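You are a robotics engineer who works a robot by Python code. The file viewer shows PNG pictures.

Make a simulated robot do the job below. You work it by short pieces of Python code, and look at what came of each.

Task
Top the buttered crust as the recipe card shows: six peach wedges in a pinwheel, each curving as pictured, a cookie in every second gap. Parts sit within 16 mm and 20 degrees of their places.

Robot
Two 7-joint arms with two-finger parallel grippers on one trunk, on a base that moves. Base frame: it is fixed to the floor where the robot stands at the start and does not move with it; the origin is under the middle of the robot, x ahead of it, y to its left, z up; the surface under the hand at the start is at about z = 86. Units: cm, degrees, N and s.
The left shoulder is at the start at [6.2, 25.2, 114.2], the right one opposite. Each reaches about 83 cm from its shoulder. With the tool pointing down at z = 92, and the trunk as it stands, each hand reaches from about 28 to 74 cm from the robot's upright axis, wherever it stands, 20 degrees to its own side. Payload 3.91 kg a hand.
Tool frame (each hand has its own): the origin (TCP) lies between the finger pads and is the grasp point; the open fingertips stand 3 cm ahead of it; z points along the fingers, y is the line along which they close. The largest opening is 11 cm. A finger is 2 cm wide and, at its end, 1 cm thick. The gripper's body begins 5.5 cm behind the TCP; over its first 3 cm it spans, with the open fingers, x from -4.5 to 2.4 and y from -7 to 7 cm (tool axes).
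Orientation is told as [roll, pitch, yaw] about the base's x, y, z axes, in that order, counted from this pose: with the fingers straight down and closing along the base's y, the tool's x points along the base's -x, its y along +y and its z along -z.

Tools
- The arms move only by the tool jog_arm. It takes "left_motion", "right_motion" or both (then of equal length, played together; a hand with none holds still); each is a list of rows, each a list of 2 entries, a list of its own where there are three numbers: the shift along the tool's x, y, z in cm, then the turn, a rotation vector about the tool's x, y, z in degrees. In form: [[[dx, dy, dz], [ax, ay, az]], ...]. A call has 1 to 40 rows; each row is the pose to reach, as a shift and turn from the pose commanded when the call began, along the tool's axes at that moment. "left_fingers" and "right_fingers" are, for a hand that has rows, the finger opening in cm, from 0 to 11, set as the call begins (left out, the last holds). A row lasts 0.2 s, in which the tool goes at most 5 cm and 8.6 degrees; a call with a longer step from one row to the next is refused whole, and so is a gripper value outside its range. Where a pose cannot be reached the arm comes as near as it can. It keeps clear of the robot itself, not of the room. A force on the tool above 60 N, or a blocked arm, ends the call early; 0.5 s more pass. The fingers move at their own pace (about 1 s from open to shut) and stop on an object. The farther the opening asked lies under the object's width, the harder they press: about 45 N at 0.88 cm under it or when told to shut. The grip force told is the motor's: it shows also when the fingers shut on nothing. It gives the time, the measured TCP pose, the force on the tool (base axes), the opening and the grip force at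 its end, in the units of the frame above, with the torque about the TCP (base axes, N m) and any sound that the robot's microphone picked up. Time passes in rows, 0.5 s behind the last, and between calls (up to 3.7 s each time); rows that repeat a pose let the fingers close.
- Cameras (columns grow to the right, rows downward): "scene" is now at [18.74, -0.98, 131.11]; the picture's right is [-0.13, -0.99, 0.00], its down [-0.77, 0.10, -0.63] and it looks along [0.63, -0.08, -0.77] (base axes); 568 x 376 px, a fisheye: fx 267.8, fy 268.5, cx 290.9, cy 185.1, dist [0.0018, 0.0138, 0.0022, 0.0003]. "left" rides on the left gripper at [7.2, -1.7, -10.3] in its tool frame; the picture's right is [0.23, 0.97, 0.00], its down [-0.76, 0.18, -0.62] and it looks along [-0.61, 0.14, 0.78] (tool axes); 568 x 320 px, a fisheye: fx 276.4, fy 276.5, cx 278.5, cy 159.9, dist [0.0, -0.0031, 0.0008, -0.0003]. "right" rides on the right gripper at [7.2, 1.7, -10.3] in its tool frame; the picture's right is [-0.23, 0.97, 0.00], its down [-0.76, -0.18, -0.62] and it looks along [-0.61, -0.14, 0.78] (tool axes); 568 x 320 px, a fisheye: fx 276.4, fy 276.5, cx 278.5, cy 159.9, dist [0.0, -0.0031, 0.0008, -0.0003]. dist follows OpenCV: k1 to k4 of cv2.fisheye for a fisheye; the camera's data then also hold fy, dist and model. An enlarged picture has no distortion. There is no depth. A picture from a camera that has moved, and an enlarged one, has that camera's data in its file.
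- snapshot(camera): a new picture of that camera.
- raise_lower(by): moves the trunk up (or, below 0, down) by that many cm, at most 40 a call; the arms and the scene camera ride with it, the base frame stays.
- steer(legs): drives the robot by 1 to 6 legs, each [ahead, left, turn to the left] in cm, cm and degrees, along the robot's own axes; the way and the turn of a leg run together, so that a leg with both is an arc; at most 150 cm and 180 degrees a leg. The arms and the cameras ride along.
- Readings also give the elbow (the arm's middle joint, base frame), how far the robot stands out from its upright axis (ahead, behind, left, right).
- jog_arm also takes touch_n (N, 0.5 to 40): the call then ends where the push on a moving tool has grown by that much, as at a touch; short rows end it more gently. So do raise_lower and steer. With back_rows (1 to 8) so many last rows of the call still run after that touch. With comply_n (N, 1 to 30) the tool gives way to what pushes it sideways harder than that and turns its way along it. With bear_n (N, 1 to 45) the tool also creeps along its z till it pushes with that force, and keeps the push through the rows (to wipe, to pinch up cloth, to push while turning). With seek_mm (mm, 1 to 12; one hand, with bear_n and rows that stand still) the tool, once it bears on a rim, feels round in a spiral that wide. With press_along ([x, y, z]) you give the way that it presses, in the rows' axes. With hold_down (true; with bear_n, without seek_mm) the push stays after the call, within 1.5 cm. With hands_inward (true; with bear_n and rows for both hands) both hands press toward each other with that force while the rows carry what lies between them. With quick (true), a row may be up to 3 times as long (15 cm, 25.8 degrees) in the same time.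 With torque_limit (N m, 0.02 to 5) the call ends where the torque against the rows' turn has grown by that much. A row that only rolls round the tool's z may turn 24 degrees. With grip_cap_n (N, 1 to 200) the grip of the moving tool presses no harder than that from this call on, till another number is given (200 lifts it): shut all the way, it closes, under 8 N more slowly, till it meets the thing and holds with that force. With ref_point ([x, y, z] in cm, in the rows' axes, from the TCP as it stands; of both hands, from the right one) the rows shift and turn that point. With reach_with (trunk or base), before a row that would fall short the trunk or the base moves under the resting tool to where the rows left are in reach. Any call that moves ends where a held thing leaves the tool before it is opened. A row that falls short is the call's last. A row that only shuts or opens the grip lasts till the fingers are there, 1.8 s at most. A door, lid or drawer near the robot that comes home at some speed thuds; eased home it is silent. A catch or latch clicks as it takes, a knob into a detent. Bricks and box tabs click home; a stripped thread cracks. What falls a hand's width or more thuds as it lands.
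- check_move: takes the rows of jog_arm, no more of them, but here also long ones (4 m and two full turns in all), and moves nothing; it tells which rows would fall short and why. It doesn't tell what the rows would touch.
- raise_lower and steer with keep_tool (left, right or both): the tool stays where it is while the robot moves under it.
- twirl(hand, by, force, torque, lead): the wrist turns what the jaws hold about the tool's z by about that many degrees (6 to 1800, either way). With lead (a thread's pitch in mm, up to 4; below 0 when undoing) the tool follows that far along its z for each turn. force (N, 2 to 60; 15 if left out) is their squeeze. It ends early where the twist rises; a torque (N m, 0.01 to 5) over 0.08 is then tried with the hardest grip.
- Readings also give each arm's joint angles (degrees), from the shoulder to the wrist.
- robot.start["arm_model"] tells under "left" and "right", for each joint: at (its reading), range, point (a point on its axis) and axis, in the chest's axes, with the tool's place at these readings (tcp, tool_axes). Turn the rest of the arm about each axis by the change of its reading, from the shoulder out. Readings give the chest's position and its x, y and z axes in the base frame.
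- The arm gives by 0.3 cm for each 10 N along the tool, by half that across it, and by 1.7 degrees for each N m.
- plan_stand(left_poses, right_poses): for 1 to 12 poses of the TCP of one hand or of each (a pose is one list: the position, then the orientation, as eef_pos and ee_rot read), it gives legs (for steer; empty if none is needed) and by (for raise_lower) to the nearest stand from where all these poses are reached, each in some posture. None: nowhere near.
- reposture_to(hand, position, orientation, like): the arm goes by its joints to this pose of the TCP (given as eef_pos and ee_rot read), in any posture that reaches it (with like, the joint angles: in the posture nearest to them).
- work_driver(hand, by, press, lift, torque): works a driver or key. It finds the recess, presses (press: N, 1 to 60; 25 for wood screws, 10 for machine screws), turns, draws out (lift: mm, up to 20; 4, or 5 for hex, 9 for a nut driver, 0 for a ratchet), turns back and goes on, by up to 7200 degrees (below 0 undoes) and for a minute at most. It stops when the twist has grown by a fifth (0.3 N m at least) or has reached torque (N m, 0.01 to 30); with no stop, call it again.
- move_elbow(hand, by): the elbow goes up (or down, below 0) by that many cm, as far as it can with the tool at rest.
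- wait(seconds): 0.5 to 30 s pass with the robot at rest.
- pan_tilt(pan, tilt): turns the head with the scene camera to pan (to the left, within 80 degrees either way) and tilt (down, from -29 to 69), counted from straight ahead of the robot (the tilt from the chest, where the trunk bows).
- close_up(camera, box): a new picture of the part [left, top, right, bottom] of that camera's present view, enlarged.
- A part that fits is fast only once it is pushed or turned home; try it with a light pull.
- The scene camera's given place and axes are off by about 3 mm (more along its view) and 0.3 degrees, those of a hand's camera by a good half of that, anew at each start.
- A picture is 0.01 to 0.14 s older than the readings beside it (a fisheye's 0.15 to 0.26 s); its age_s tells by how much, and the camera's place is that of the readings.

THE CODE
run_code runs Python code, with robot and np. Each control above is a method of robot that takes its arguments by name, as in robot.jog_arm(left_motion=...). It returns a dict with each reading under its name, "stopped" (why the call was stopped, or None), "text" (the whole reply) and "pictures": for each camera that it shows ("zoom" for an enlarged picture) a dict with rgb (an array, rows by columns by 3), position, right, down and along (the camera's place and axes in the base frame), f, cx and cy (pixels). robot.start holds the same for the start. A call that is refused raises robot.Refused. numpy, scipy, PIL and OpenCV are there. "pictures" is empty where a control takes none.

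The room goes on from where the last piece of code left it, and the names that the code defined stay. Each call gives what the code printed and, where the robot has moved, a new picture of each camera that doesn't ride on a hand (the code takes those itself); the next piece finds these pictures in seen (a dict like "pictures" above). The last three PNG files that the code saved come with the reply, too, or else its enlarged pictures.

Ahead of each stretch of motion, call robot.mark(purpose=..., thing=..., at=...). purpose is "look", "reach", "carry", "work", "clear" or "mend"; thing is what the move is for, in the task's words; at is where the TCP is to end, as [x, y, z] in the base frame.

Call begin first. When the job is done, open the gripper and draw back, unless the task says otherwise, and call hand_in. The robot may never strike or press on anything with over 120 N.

Request:
begin()

```text
The code runs in /workdir/runs/start0.
t: 0.0
left_eef_pos: [34.68, 11.76, 117.64]
left_ee_rot: [-0.1, 0.0, 0.1]
left_force: [0.1, 0.1, 0.1]
left_wrist_torque: [0.0, 0.0, -0.02]
left_grip_width: 10.99
left_gripper_force: 0.0
left_joint angles: [149.1, 34.8, -83.8, 117.2, 125.8, -98.6, 86.7]
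left_elbow: [30.1, 41.87, 130.2]
right_eef_pos: [41.02, -13.25, 111.34]
right_ee_rot: [0.1, 0.0, 0.0]
right_force: [1.0, 0.4, -0.5]
right_wrist_torque: [0.04, 0.01, -0.01]
right_grip_width: 11.01
right_gripper_force: 0.0
right_joint angles: [128.7, 35.1, -75.1, 113.3, -71.4, 105.7, -97.8]
right_elbow: [34.15, -42.17, 120.96]
trunk travel left (down, up): [-40.5, 10.9]
robot x, y, heading: [0.01, -0.13, 0.1]
stands out: [45.7, 28.9, 48.2, 48.9]
chest position: [4.45, 0.04, 115.16]
chest axes: [[0.8968, 0.0, -0.4424], [0.0, 1.0, 0.0], [0.4424, 0.0, 0.8968]]
head pan, tilt: [-7.4, 50.7]
at 0 s; pictures: scene
```

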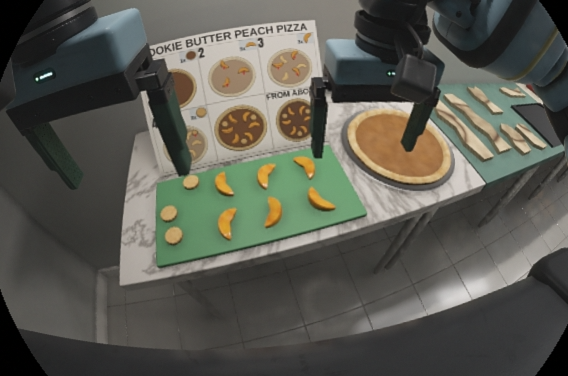

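```python
from PIL import Image
import cv2
print(robot.start.keys())
print({k:(v if k!='rgb' else v.shape) for k,v in robot.start['pictures']['scene'].items()})
def save(p,name):
    Image.fromarray(np.asarray(p['rgb']).astype(np.uint8)).save(name)
zc=robot.close_up(camera='scene',box=[140,10,330,180])
print(zc['text'])
print({k:(v if k!='rgb' else v.shape) for k,v in zc['pictures']['zoom'].items()})
save(zc['pictures']['zoom'],'card.png')
sl=robot.snapshot(camera='left'); sr=robot.snapshot(camera='right')
save(sl['pictures']['left'],'l.png'); save(sr['pictures']['right'],'r.png')
print(robot.start['arm_model'])
```

```text
dict_keys(['stopped', 'text', 't', 'left_eef_pos', 'left_ee_rot', 'left_force', 'left_wrist_torque', 'left_grip_width', 'left_gripper_force', 'left_joint angles', 'left_elbow', 'right_eef_pos', 'right_ee_rot', 'right_force', 'right_wrist_torque', 'right_grip_width', 'right_gripper_force', 'right_joint angles', 'right_elbow', 'trunk travel left (down, up)', 'robot x, y, heading', 'stands out', 'chest position', 'chest axes', 'head pan, tilt', 'pictures', 'arm_model'])
{'position': array([ 18.74,  -0.98, 131.11]), 'right': array([-0.129 , -0.9916,  0.    ]), 'down': array([-0.767 ,  0.0998, -0.6338]), 'along': array([ 0.6285, -0.0818, -0.7735]), 'f': 267.8, 'cx': 290.9, 'cy': 185.1, 'fy': 268.5, 'dist': array([0.0018, 0.0138, 0.0022, 0.0003]), 'model': 'fisheye', 'age_s': 0.253, 'rgb': (376, 568, 3)}
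2.30 times; it has an f, cx and cy of its own
{'position': array([ 18.74,  -0.98, 131.11]), 'right': array([-0.129 , -0.9916,  0.    ]), 'down': array([-0.767 ,  0.0998, -0.6338]), 'along': array([ 0.6285, -0.0818, -0.7735]), 'f': 616.1, 'cx': 462.0, 'cy': 557.0, 'age_s': 0.253, 'rgb': (568, 568, 3)}
{'left': {'at': [149.12, 34.83, -83.85, 117.19, 125.82, -98.59, 86.73], 'range': [[-66.0, 170.0], [-23.0, 147.0], [-147.0, 147.0], [2.0, 144.0], [-164.0, 164.0], [-115.0, 115.0], [-172.0, 172.0]], 'point': [[2.0, 18.2, 0.0], [2.0, 25.2, 0.0], [6.21, 30.9, 7.03], [16.62, 41.76, 25.07], [17.87, 32.46, 29.27], [17.55, 11.85, 32.63], [19.98, 11.84, 27.69]], 'axis': [[0.0, -1.0, 0.0], [-0.8583, 0.0, 0.5132], [-0.4212, -0.5712, -0.7045], [0.8847, -0.0879, -0.4577], [0.0151, 0.9869, -0.1605], [-0.8955, -0.0581, -0.4412], [-0.442, 0.0012, 0.897]], 'slides': [False, False, False, False, False, False, False], 'tcp': [25.95, 11.82, 15.58], 'tool_axes': [[-0.897, -0.0011, -0.442], [-0.0004, 1.0, -0.0016], [0.442, -0.0012, -0.897]]}, 'right': {'at': [128.66, 35.11, -75.15, 113.34, -71.35, 105.66, -97.84], 'range': [[-66.0, 170.0], [-23.0, 147.0], [-147.0, 147.0], [2.0, 144.0], [-164.0, 164.0], [-115.0, 115.0], [-172.0, 172.0]], 'point': [[2.0, -18.2, 0.0], [2.0, -25.2, 0.0], [8.38, -30.94, 5.1], [24.08, -41.97, 18.65], [26.15, -33.24, 23.66], [26.12, -13.31, 29.93], [28.55, -13.31, 25.0]], 'axis': [[0.0, -1.0, 0.0], [0.6247, 0.0, -0.7809], [0.6388, -0.5751, 0.511], [-0.7189, -0.2097, 0.6627], [-0.0015, 0.9539, 0.3002], [-0.8885, 0.1365, -0.4382], [0.4423, 0.0001, -0.8969]], 'slides': [False, False, False, False, False, False, False], 'tcp': [34.53, -13.31, 12.89], 'tool_axes': [[-0.8969, 0.0, -0.4423], [0.0, 1.0, 0.0001], [0.4423, 0.0001, -0.8969]]}}
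at 0 s; pictures: card.png, l.png, r.png
```

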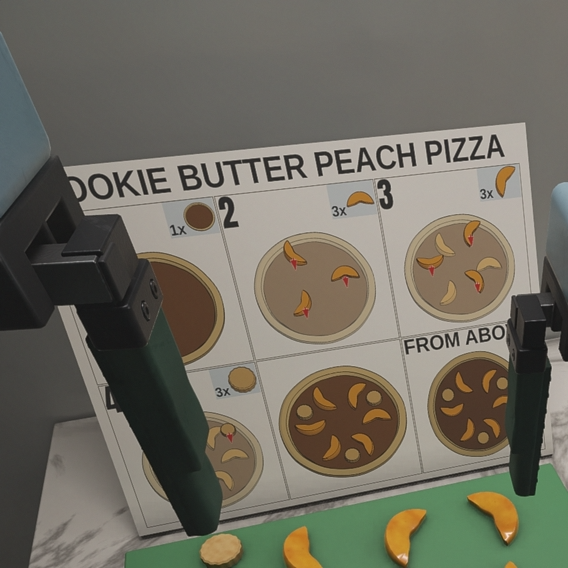

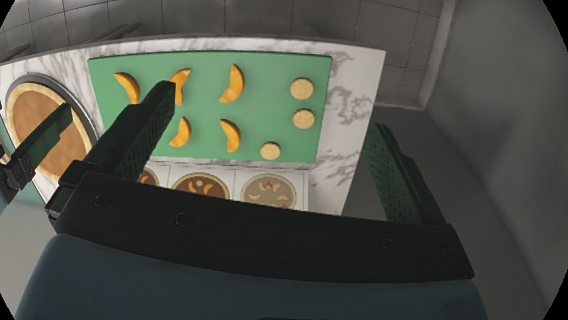

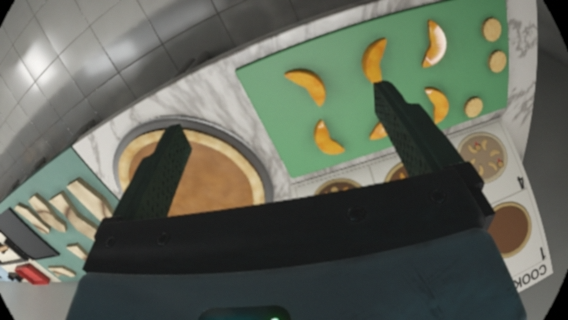

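```python
def zoom(cam,box,name):
    z=robot.close_up(camera=cam,box=box)
    p=z['pictures']['zoom']; save(p,name); return p
S0=robot.start['pictures']['scene']
L0=sl['pictures']['left']; R0=sr['pictures']['right']
zA=zoom('scene',[262,85,326,149],'a.png')
zB=zoom('scene',[208,95,272,159],'b.png')
zC=zoom('scene',[200,25,320,105],'c.png')
for p in (L0,R0): print({k:(v if k!='rgb' else v.shape) for k,v in p.items()})
```

```text
{'position': array([ 27.44,  10.2 , 128.05]), 'right': array([-0.2272,  0.9738, -0.0013]), 'down': array([0.7621, 0.1787, 0.6223]), 'along': array([ 0.6063,  0.1404, -0.7827]), 'f': 276.4, 'cx': 278.5, 'cy': 159.9, 'fy': 276.5, 'dist': array([ 0.    , -0.0031,  0.0008, -0.0003]), 'model': 'fisheye', 'age_s': 0.199, 'rgb': (320, 568, 3)}
{'position': array([ 33.91, -11.61, 121.56]), 'right': array([2.279e-01, 9.736e-01, 7.000e-04]), 'down': array([ 0.7617, -0.1788,  0.6228]), 'along': array([ 0.6065, -0.1415, -0.7824]), 'f': 276.4, 'cx': 278.5, 'cy': 159.9, 'fy': 276.5, 'dist': array([ 0.    , -0.0031,  0.0008, -0.0003]), 'model': 'fisheye', 'age_s': 0.183, 'rgb': (320, 568, 3)}
at 0 s; pictures: a.png, b.png, c.png
```

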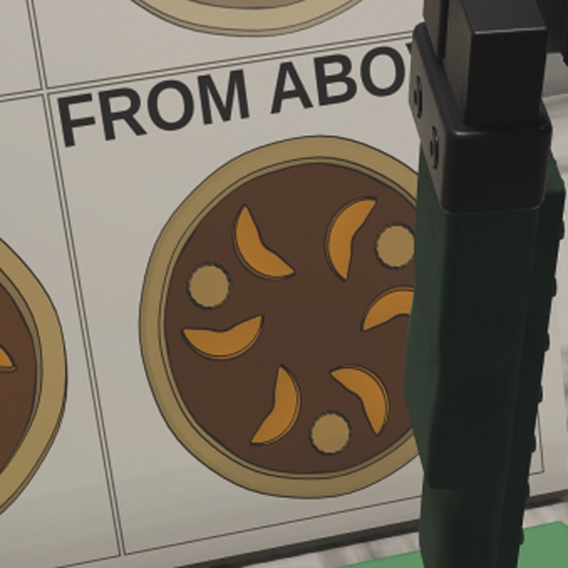

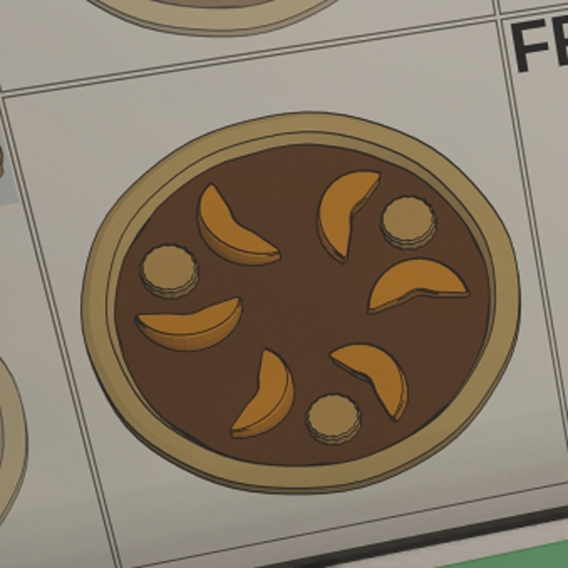

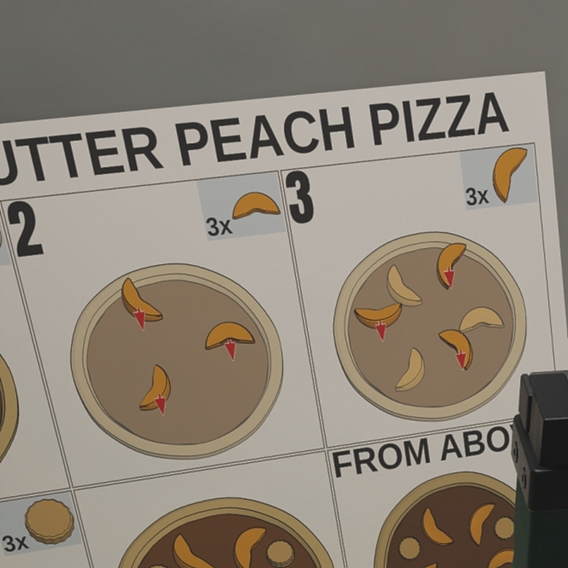

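```python
zBoard=zoom('scene',[145,120,375,280],'a.png')
zCrust=zoom('scene',[335,85,465,205],'b.png')
zLB=zoom('left',[80,30,340,190],'c.png')
```

```text
at 0 s; pictures: a.png, b.png, c.png
```

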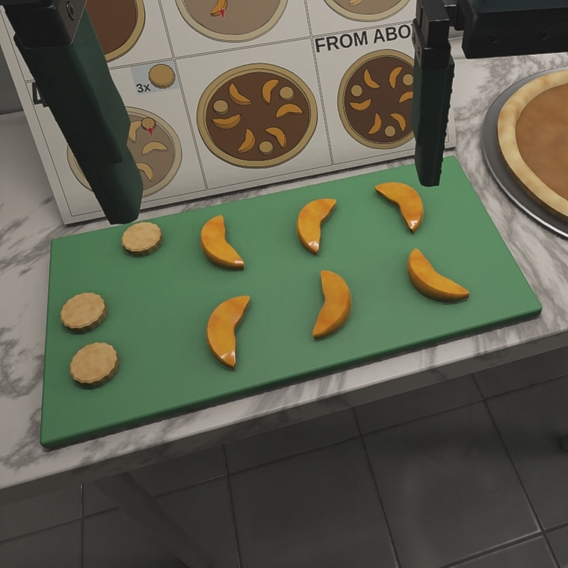

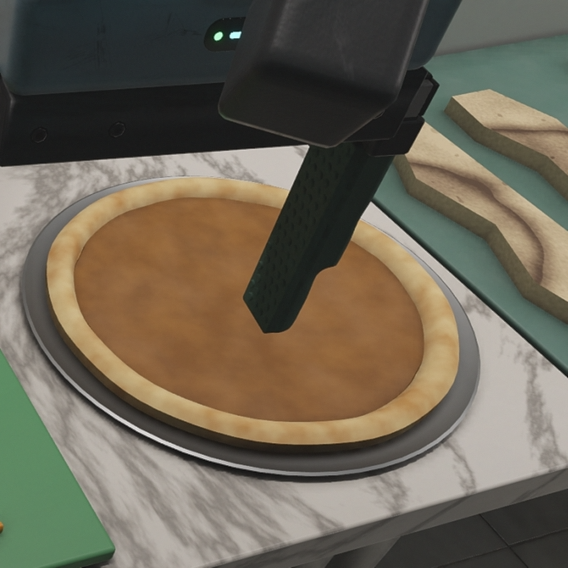

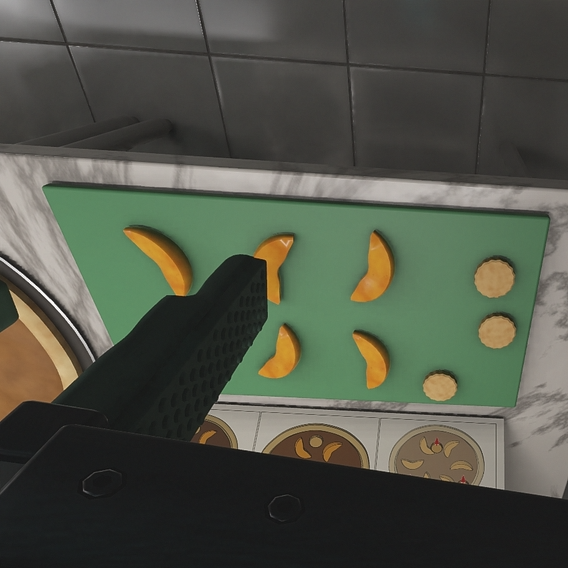

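```python
from scipy.spatial.transform import Rotation as Rot
from scipy.optimize import least_squares
def proj(p,P):
    P=np.asarray(P,float); d=P-p['position']
    x=d@p['right']; y=d@p['down']; z=d@p['along']
    if p.get('model')=='fisheye':
        r=np.hypot(x,y); th=np.arctan2(r,z); k=p['dist']
        td=th*(1+k[0]*th**2+k[1]*th**4+k[2]*th**6+k[3]*th**8)
        s=td/np.maximum(r,1e-9)
        return np.stack([p['cx']+p['f']*x*s,p['cy']+p.get('fy',p['f'])*y*s],-1)
    return np.stack([p['cx']+p['f']*x/z,p['cy']+p.get('fy',p['f'])*y/z],-1)
def ray(p,uv):
    uv=np.asarray(uv,float)
    a=(uv[...,0]-p['cx'])/p['f']; b=(uv[...,1]-p['cy'])/p.get('fy',p['f'])
    if p.get('model')=='fisheye':
        td=np.hypot(a,b); th=td.copy(); k=p['dist']
        for i in range(20):
            th=td/(1+k[0]*th**2+k[1]*th**4+k[2]*th**6+k[3]*th**8)
        s=np.sin(th)/np.maximum(td,1e-9)
        d=(a*s)[...,None]*p['right']+(b*s)[...,None]*p['down']+np.cos(th)[...,None]*p['along']
    else:
        d=a[...,None]*p['right']+b[...,None]*p['down']+p['along']
    return d/np.linalg.norm(d,axis=-1,keepdims=True)
def onz(p,uv,z):
    d=ray(p,uv); t=(z-p['position'][2])/d[...,2]
    return p['position']+d*t[...,None]
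def tri(obs):
    A=np.zeros((3,3));b=np.zeros(3)
    for p,uv in obs:
        d=ray(p,uv); M=np.eye(3)-np.outer(d,d); A+=M; b+=M@p['position']
    X=np.linalg.solve(A,b)
    return X,[round(float(np.linalg.norm(np.cross(X-p['position'],ray(p,uv)))),2) for p,uv in obs]
def ortho(p,xr,yr,z,s=20):
    # up = +x , left = +y
    H=int((xr[1]-xr[0])*s);W=int((yr[1]-yr[0])*s)
    X=xr[1]-(np.arange(H)+.5)/s; Y=yr[1]-(np.arange(W)+.5)/s
    P=np.stack([np.repeat(X[:,None],W,1),np.repeat(Y[None],H,0),np.full((H,W),z)],-1)
    uv=proj(p,P).astype(np.float32)
    return cv2.remap(np.asarray(p['rgb']).astype(np.uint8),uv[...,0],uv[...,1],cv2.INTER_CUBIC)
np.set_printoptions(precision=2,suppress=True)
print('board corners')
print(tri([(zBoard,(41,441)),(zLB,(549,218))]))
print(tri([(zBoard,(541,309)),(zLB,(43,186))]))
print(tri([(zBoard,(52,240)),(zLB,(516,406))]))
print('cookies')
print(tri([(zBoard,(93.5,362)),(zLB,(494,279))]))
print(tri([(zBoard,(83,310)),(zLB,(497,332))]))
print(tri([(zBoard,(141.5,236.5)),(zLB,(439.5,387))]))
print('wedge tips')
print(tri([(zBoard,(234,366)),(zLB,(374,232))]))
print(tri([(zBoard,(249,296)),(zLB,(351,299))]))
print(tri([(zBoard,(468,293)),(zLB,(124,230))]))
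print(tri([(zBoard,(243,265)),(zLB,(353,333))]))
print(tri([(zBoard,(221,215)),(zLB,(368,389))]))
print('card', tri([(zBoard,(65,224)),(zLB,(503,418))]))
Image.fromarray(ortho(S0,(25,85),(-60,35),87,10)).save('a.png')
Image.fromarray(ortho(zBoard,(30,60),(-22,28),88,20)).save('b.png')
Image.fromarray(ortho(zLB,(30,60),(-22,28),88,20)).save('c.png')
```

```text
board corners
(array([37.04, 20.13, 90.29]), [0.01, 0.01])
(array([ 44.21, -19.2 ,  88.63]), [0.03, 0.03])
(array([56.2 , 23.52, 90.02]), [0.14, 0.14])
cookies
(array([42.68, 17.26, 90.79]), [0.04, 0.04])
(array([47.58, 18.92, 90.81]), [0.02, 0.02])
(array([54.96, 15.11, 90.79]), [0.07, 0.07])
wedge tips
(array([41.49,  6.79, 89.74]), [0.01, 0.01])
(array([47.67,  5.57, 90.17]), [0.03, 0.03])
(array([ 45.96, -13.03,  89.67]), [0.02, 0.02])
(array([51.05,  6.09, 90.2 ]), [0.01, 0.01])
(array([57.24,  8.19, 90.23]), [0.04, 0.04])
card (array([58.  , 22.66, 90.12]), [0.11, 0.11])
at 0 s; pictures: a.png, b.png, c.png
```

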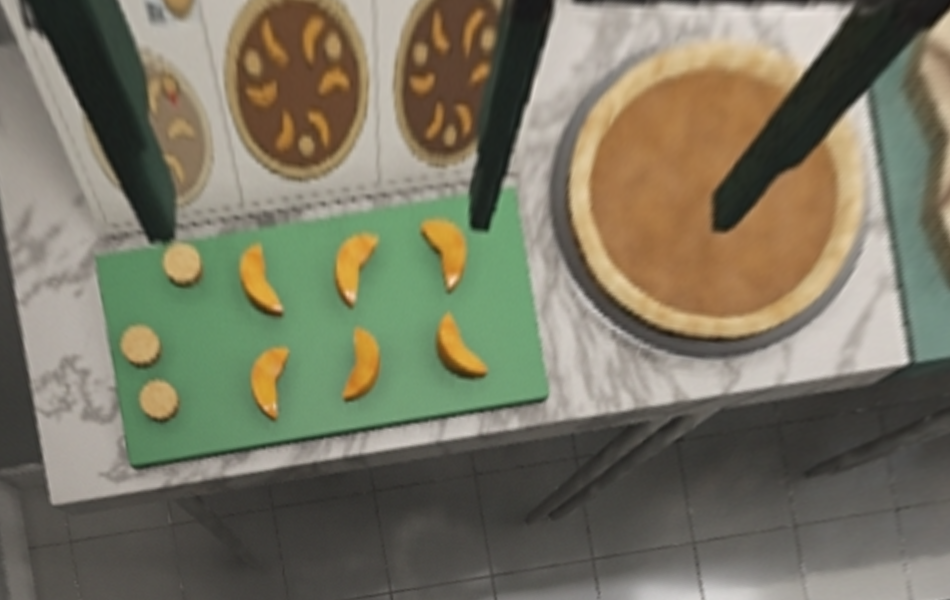

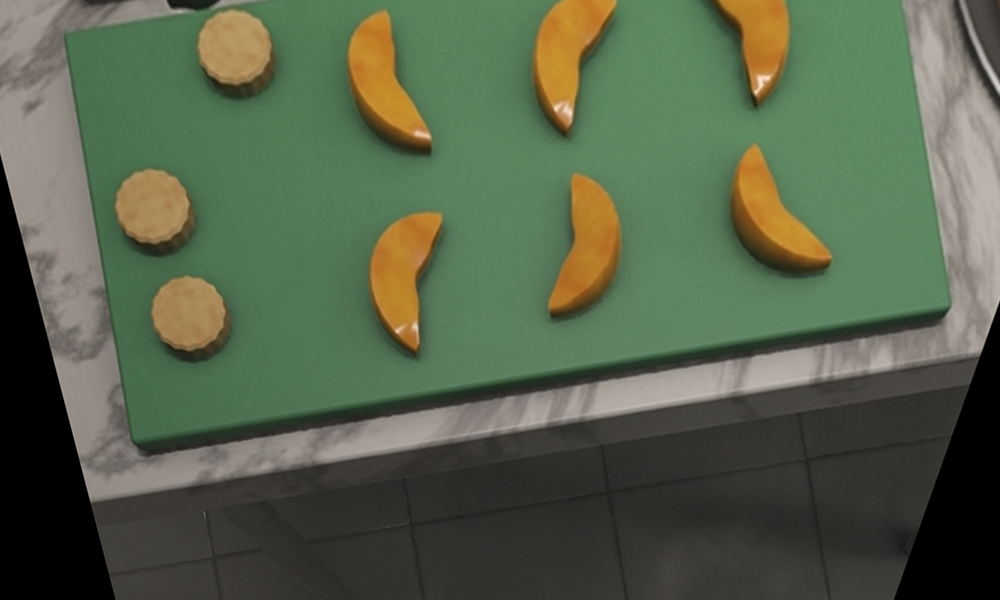

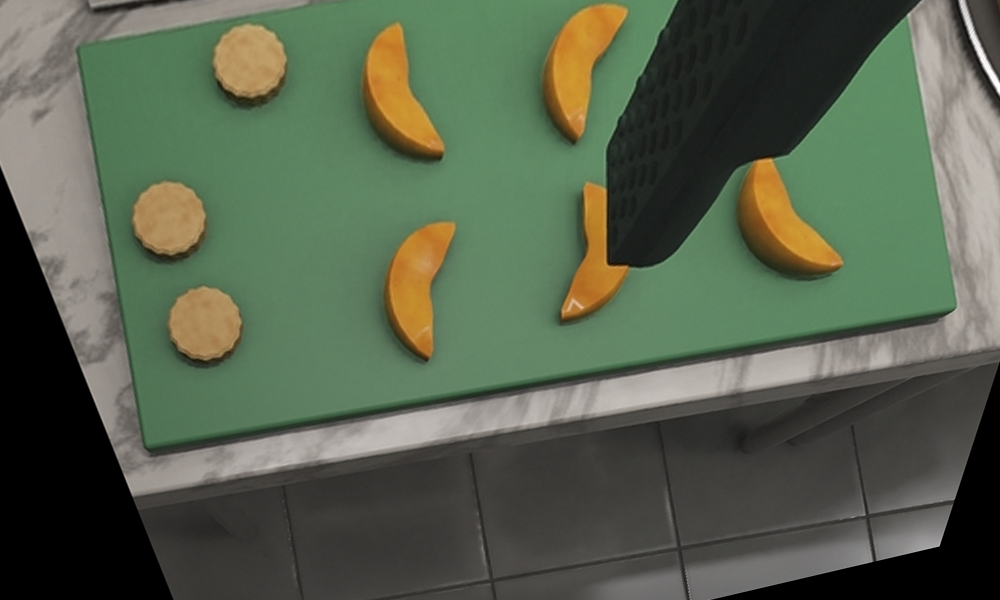

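```python
zRB=zoom('right',[230,0,520,190],'a.png')
zRC=zoom('right',[90,90,300,230],'b.png')
zS2=zoom('scene',[95,100,400,350],'c.png')
```

```text
at 0 s; pictures: a.png, b.png, c.png
```

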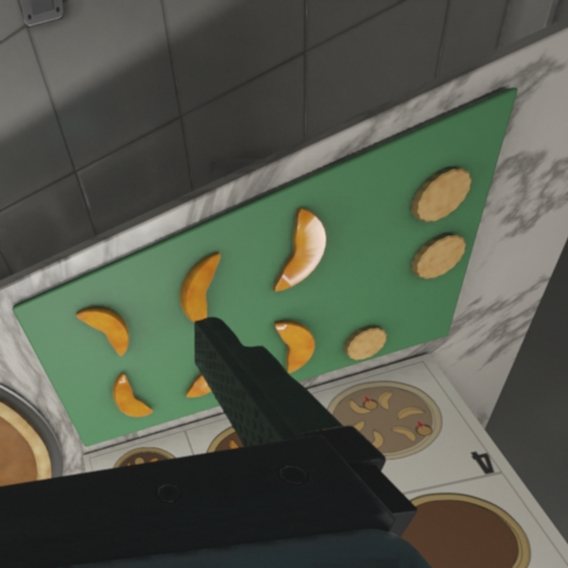

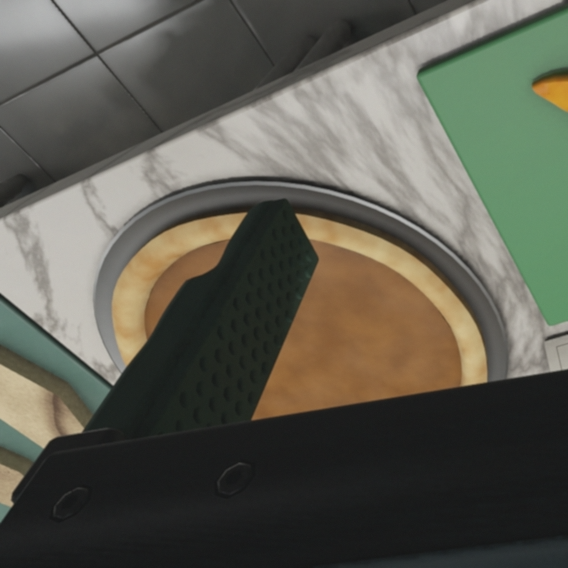

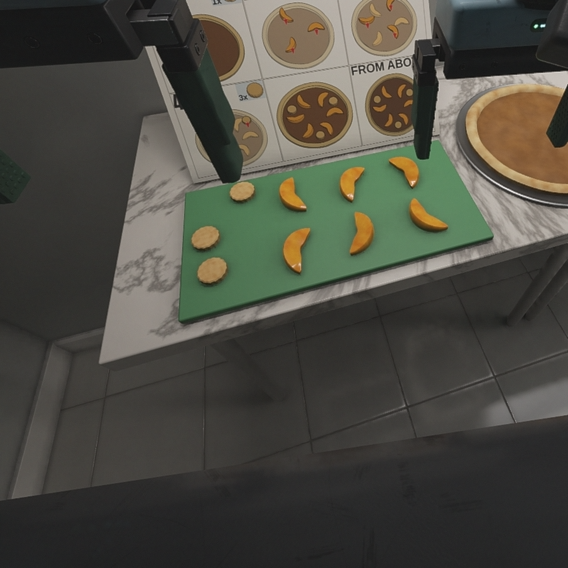

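```python
F={
'bNL':[(zBoard,(41,441)),(zLB,(549,218)),(zRB,(517,91))],
'bNR':[(zBoard,(541,309)),(zLB,(43,186)),(zRB,(13,308))],
'bFL':[(zBoard,(52,240)),(zLB,(516,406)),(zRB,(448,335))],
'bFR':[(zBoard,(452,155)),(zRB,(84,446))],
'c1':[(zBoard,(93.5,362)),(zLB,(494,279)),(zRB,(443.5,195))],
'c2':[(zBoard,(83,310)),(zLB,(497,332)),(zRB,(441,257))],
'c3':[(zBoard,(141.5,236.5)),(zLB,(439.5,387)),(zRB,(367.5,343))],
'w1':[(zBoard,(234,366)),(zLB,(374,232)),(zRB,(302,208))],
'w2':[(zBoard,(249,296)),(zLB,(351,299)),(zRB,(276,290))],
'w3':[(zBoard,(468,293)),(zLB,(124,230)),(zRB,(76,315))],
}
for k,o in F.items():
    print(k,tri(o),tri(o[-2:]),tri([o[0],o[-1]]))
for z in (88,89,90):
    a=ortho(zLB,(33,65),(-24,30),z,16).astype(float); b=ortho(zRB,(33,65),(-24,30),z,16).astype(float)
    Image.fromarray(((a+b)/2).astype(np.uint8)).save(f'o{z}.png')
```

```text
bNL (array([38.05, 21.15, 87.24]), [0.55, 0.3, 0.29]) (array([37.99, 21.04, 86.9 ]), [0.08, 0.08]) (array([38.37, 21.79, 86.54]), [0.37, 0.37])
bNR (array([ 44.47, -19.55,  88.12]), [0.15, 0.05, 0.1]) (array([ 44.5 , -19.68,  88.02]), [0.0, 0.0]) (array([ 44.64, -19.65,  87.75]), [0.11, 0.11])
bFL (array([58.42, 24.73, 87.13]), [0.51, 0.19, 0.33]) (array([58.41, 24.7 , 86.79]), [0.05, 0.05]) (array([58.84, 25.13, 86.75]), [0.4, 0.4])
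bFR (array([ 65.02, -16.38,  87.55]), [0.46, 0.46]) (array([ 65.02, -16.38,  87.55]), [0.46, 0.46]) (array([ 65.02, -16.38,  87.55]), [0.46, 0.46])
c1 (array([43.83, 17.91, 88.2 ]), [0.53, 0.18, 0.36]) (array([43.79, 17.76, 87.93]), [0.09, 0.09]) (array([44.14, 18.42, 87.58]), [0.41, 0.41])
c2 (array([49.06, 19.71, 88.2 ]), [0.5, 0.17, 0.34]) (array([49.03, 19.59, 87.91]), [0.08, 0.08]) (array([49.43, 20.19, 87.65]), [0.39, 0.39])
c3 (array([56.65, 15.58, 88.45]), [0.5, 0.13, 0.39]) (array([56.64, 15.47, 88.17]), [0.14, 0.14]) (array([57.1 , 15.98, 87.91]), [0.42, 0.42])
w1 (array([42.13,  6.75, 88.13]), [0.38, 0.11, 0.28]) (array([42.09,  6.62, 87.89]), [0.06, 0.06]) (array([42.32,  6.96, 87.71]), [0.31, 0.31])
w2 (array([48.64,  5.48, 88.38]), [0.43, 0.12, 0.32]) (array([48.63,  5.33, 88.12]), [0.09, 0.09]) (array([48.98,  5.72, 87.84]), [0.35, 0.35])
w3 (array([ 46.43, -13.53,  88.75]), [0.27, 0.06, 0.22]) (array([ 46.47, -13.74,  88.52]), [0.05, 0.05]) (array([ 46.66, -13.58,  88.31]), [0.24, 0.24])
at 0 s; pictures: o88.png, o89.png, o90.png
```

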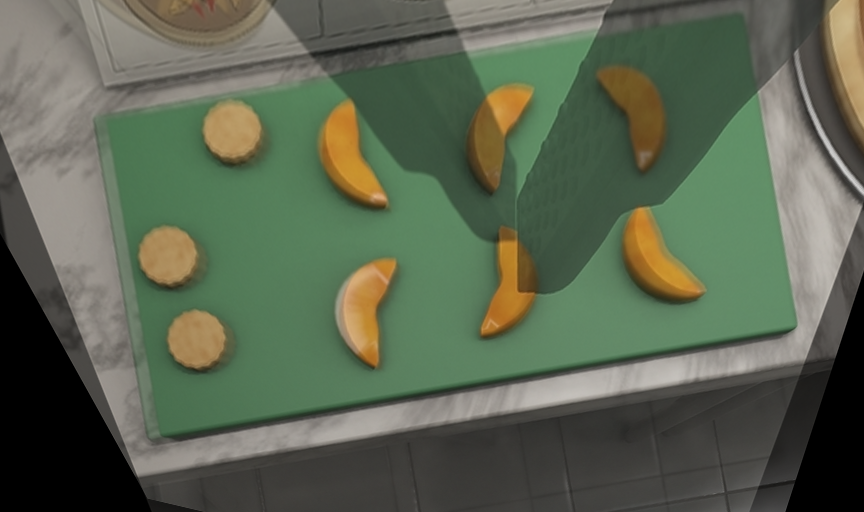

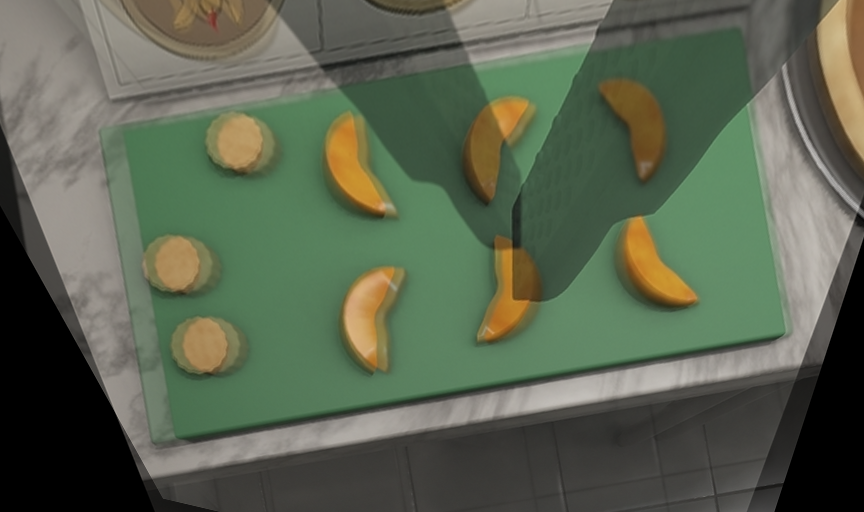

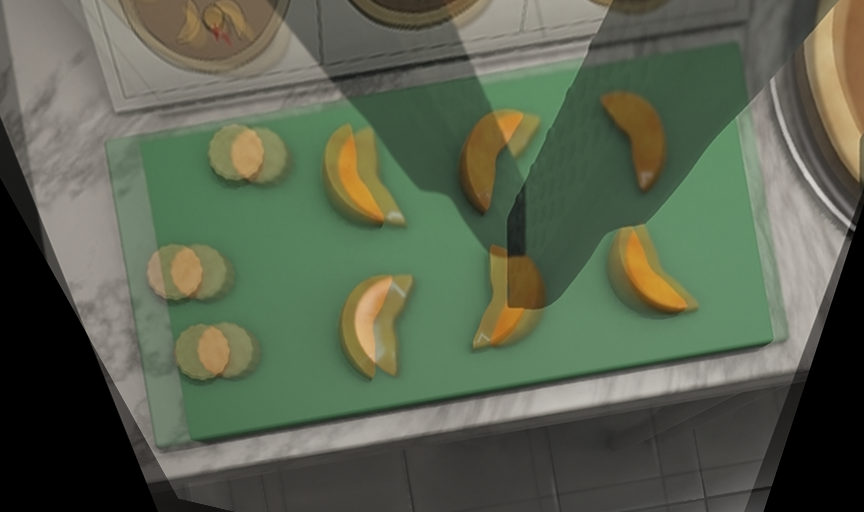

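```python
zc0=zc['pictures']['zoom']
def ln(p,a,b):
    n=np.cross(ray(p,a),ray(p,b)); return n/np.linalg.norm(n)
Hs=[ln(zc0,(65,166),(526,123)),ln(zC,(0,130),(545,72)),ln(zA,(124,553),(420,497)),ln(zB,(5,97),(495,21)),ln(zB,(125,565),(567,485))]
Vs=[ln(zA,(48,95),(124,553)),ln(zB,(7,98),(121,567)),ln(zC,(545,72),(567,270)),ln(zc0,(63,330),(140,536))]
u=np.linalg.svd(np.array(Hs))[2][-1]; v=np.linalg.svd(np.array(Vs))[2][-1]
if u[1]>0:u=-u
if v[2]<0:v=-v
print(u,v,u@v,np.degrees(np.arctan2(u[0],-u[1])),np.degrees(np.arcsin(v[2])))
v=v-u*(u@v); v/=np.linalg.norm(v)
cardO=onz(zBoard,(65,224),86.6); print(cardO)
nrm=np.cross(u,v)
def oncard(p,uv):
    d=ray(p,uv); t=((cardO-p['position'])@nrm)/(d@nrm); X=p['position']+d*t
    return np.array([(X-cardO)@u,(X-cardO)@v]),X
print(oncard(zC,(545,72)),oncard(zA,(300,320)),oncard(zB,(300,300)))
def cardimg(p,ur,vr,s):
    W=int((ur[1]-ur[0])*s);H=int((vr[1]-vr[0])*s)
    U=ur[0]+(np.arange(W)+.5)/s; V=vr[1]-(np.arange(H)+.5)/s
    P=cardO+U[None,:,None]*u+V[:,None,None]*v
    uv=proj(p,P).astype(np.float32)
    return cv2.remap(np.asarray(p['rgb']).astype(np.uint8),uv[...,0],uv[...,1],cv2.INTER_CUBIC)
Image.fromarray(cardimg(zc0,(-2,46),(-2,36),20)).save('a.png')
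cA=oncard(zA,(300,320))[0]; cB=oncard(zB,(300,300))[0]
IA=cardimg(zA,(cA[0]-7.5,cA[0]+7.5),(cA[1]-7.5,cA[1]+7.5),50); Image.fromarray(IA).save('b.png')
IB=cardimg(zB,(cB[0]-7.5,cB[0]+7.5),(cB[1]-7.5,cB[1]+7.5),50); Image.fromarray(IB).save('c.png')
```

```text
[ 0.13 -0.99  0.01] [0.51 0.09 0.86] -0.012031397724433065 7.201715572354884 58.79402940086099
[61.51 24.66 86.6 ]
(array([42.24, 30.42]), array([ 82.4 , -14.97, 113.11])) (array([34.25,  6.85]), array([69.32, -8.81, 92.85])) (array([21.07,  7.48]), array([67.99,  4.31, 93.24]))
at 0 s; pictures: a.png, b.png, c.png
```

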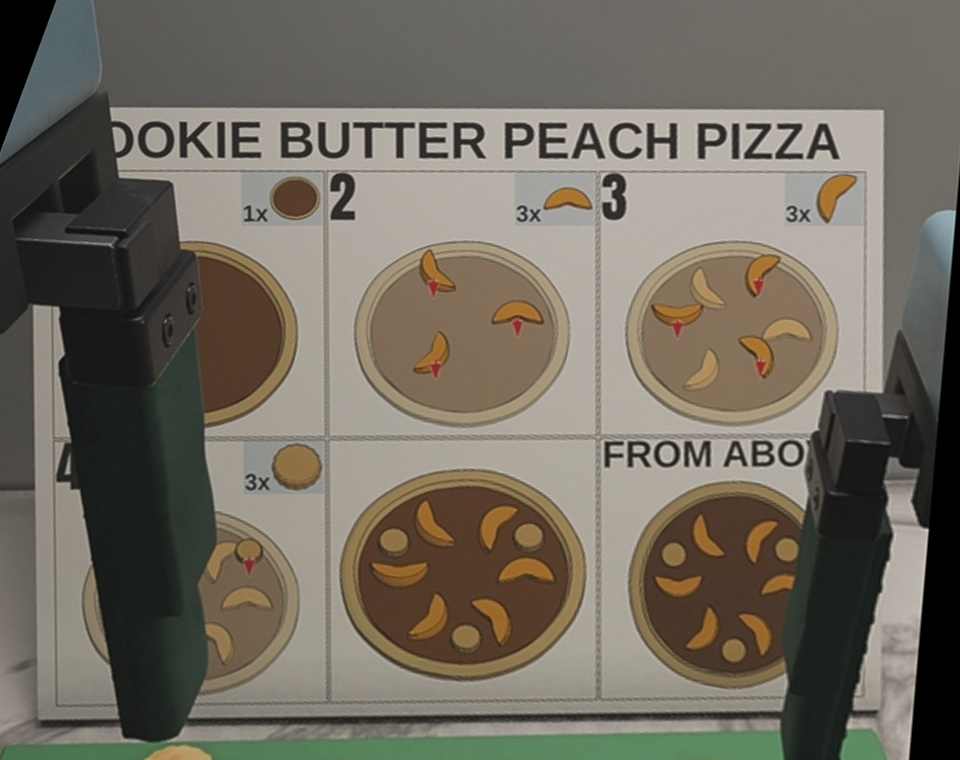

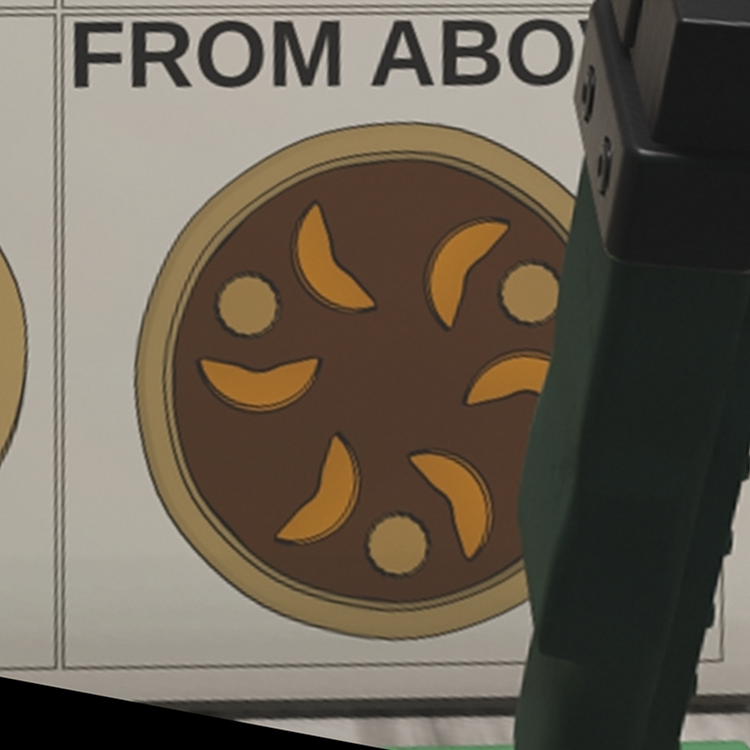

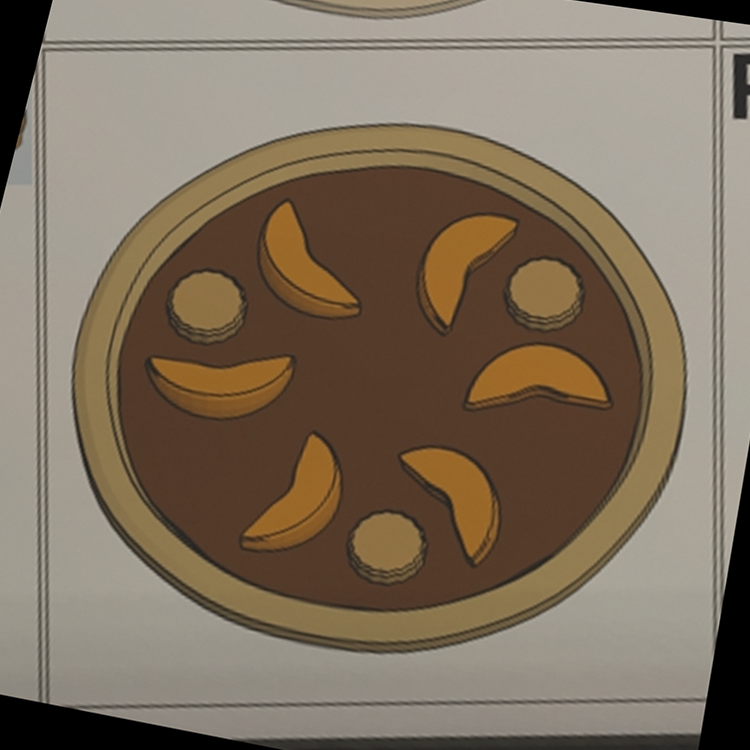

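```python
z1=zoom('scene',[292,170,348,226],'a.png')
z2=zoom('scene',[277,140,333,196],'b.png')
z3=zoom('right',[405,12,465,72],'c.png')
```

```text
at 0 s; pictures: a.png, b.png, c.png
```

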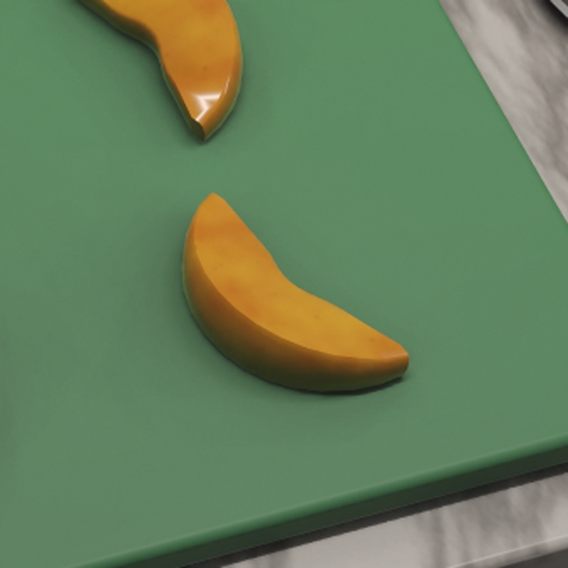

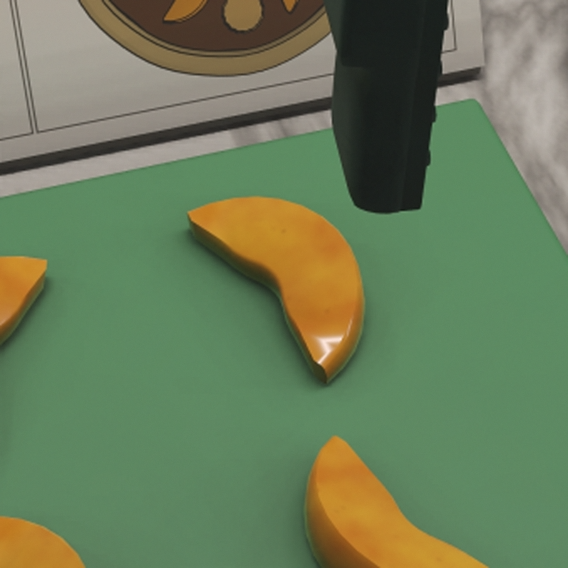

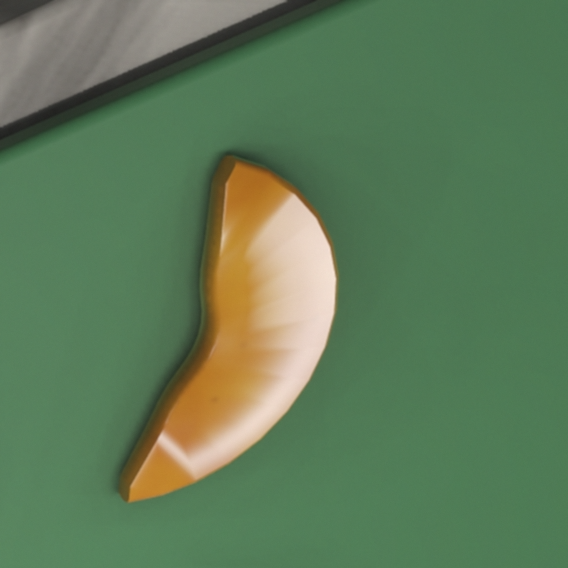

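```python
z4=zoom('left',[100,60,156,116],'a.png')
z5=zoom('right',[455,10,525,80],'b.png')
z6=zoom('scene',[145,196,201,252],'c.png')
```

```text
at 0 s; pictures: a.png, b.png, c.png
```

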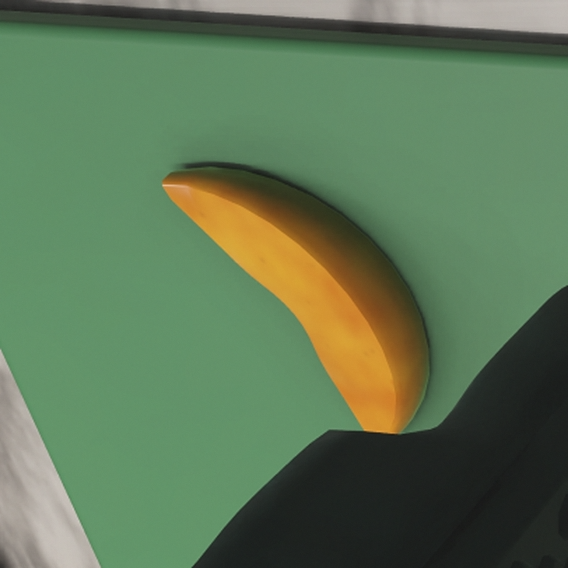

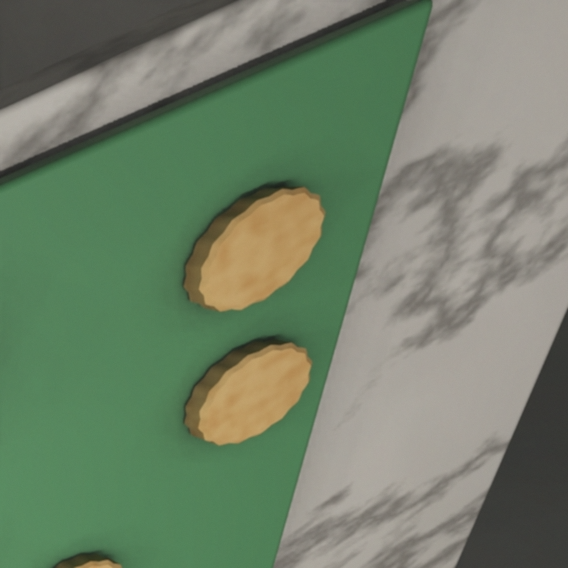

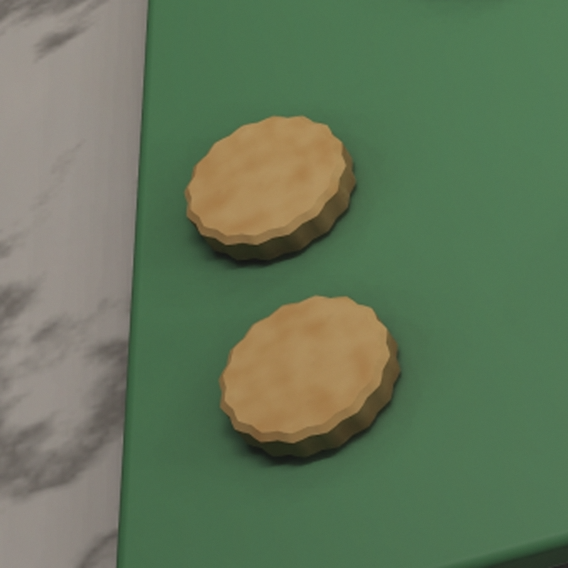

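```python
def adj(p,c):
    # c: 3 shift (camera axes, cm) + 3 rot (camera axes, deg)
    A=np.stack([p['right'],p['down'],p['along']],1)
    q=dict(p); q['position']=p['position']+A@c[:3]
    B=A@Rot.from_rotvec(np.radians(c[3:])).as_matrix()
    q['right'],q['down'],q['along']=B.T
    return q
camof={id(zBoard):0,id(zLB):1,id(zRB):2}
keys=list(F)
X0=np.array([tri(F[k])[0] for k in keys])
def res(x):
    C=x[:18].reshape(3,6); zb,zk=x[18:20]; X=x[20:].reshape(-1,3); r=[]
    for k,P in zip(keys,X):
        for p,uv in F[k]:
            r+=list((proj(adj(p,C[camof[id(p)]]),P)-uv)/(0.7 if k[0]=='c' else 1.3))
        if k[0]=='b': r.append((P[2]-zb)/.03)
        if k[0]=='c': r.append((P[2]-zk)/.03)
    r+=list(C[0]/[.25,.25,.4,.25,.25,.25])+list(C[1]/[.15,.15,.2,.15,.15,.15])+list(C[2]/[.15,.15,.2,.15,.15,.15])
    return np.array(r)
s=least_squares(res,np.r_[np.zeros(18),87.3,88.3,X0.ravel()])
C=s.x[:18].reshape(3,6); print(C,s.x[18:20],s.cost, np.sqrt(np.diag(np.linalg.inv(s.jac.T@s.jac)))[18:20])
for k,P in zip(keys,s.x[20:].reshape(-1,3)): print(k,P)
def circ(P):
    A=np.c_[2*P[:,0],2*P[:,1],np.ones(len(P))]; b=(P[:,:2]**2).sum(1)
    c=np.linalg.lstsq(A,b,rcond=None)[0]; R=np.sqrt(c[2]+c[0]**2+c[1]**2)
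    return c[:2],R,np.std(np.hypot(*(P[:,:2]-c[:2]).T))
for z in (87.5,88.5):
    a=ortho(adj(zCrust,C[0]),(45,85),(-56,-16),z,15); b=ortho(adj(zRC,C[2]),(45,85),(-56,-16),z,15)
    Image.fromarray(np.hstack([a,b])).save(f'o{z}.png')
Image.fromarray(ortho(adj(zBoard,C[0]),(36,68),(-22,28),88.0,20)).save('c.png')
```

```text
[[ 0.2   0.19  0.3  -0.17  0.14 -0.25]
 [ 0.07 -0.04  0.18  0.01  0.06  0.09]
 [ 0.    0.13 -0.23 -0.02  0.04  0.05]] [87.15 88.17] 8.932053606782683 [0.49 0.46]
bNL [37.99 21.11 87.15]
bNR [ 44.78 -19.98  87.15]
bFL [58.24 24.6  87.15]
bFR [ 65.28 -16.55  87.15]
c1 [43.73 17.85 88.17]
c2 [48.94 19.63 88.17]
c3 [56.69 15.63 88.18]
w1 [42.09  6.76 87.93]
w2 [48.66  5.49 88.11]
w3 [ 46.67 -13.74  88.03]
at 0 s; pictures: o87.5.png, o88.5.png, c.png
```

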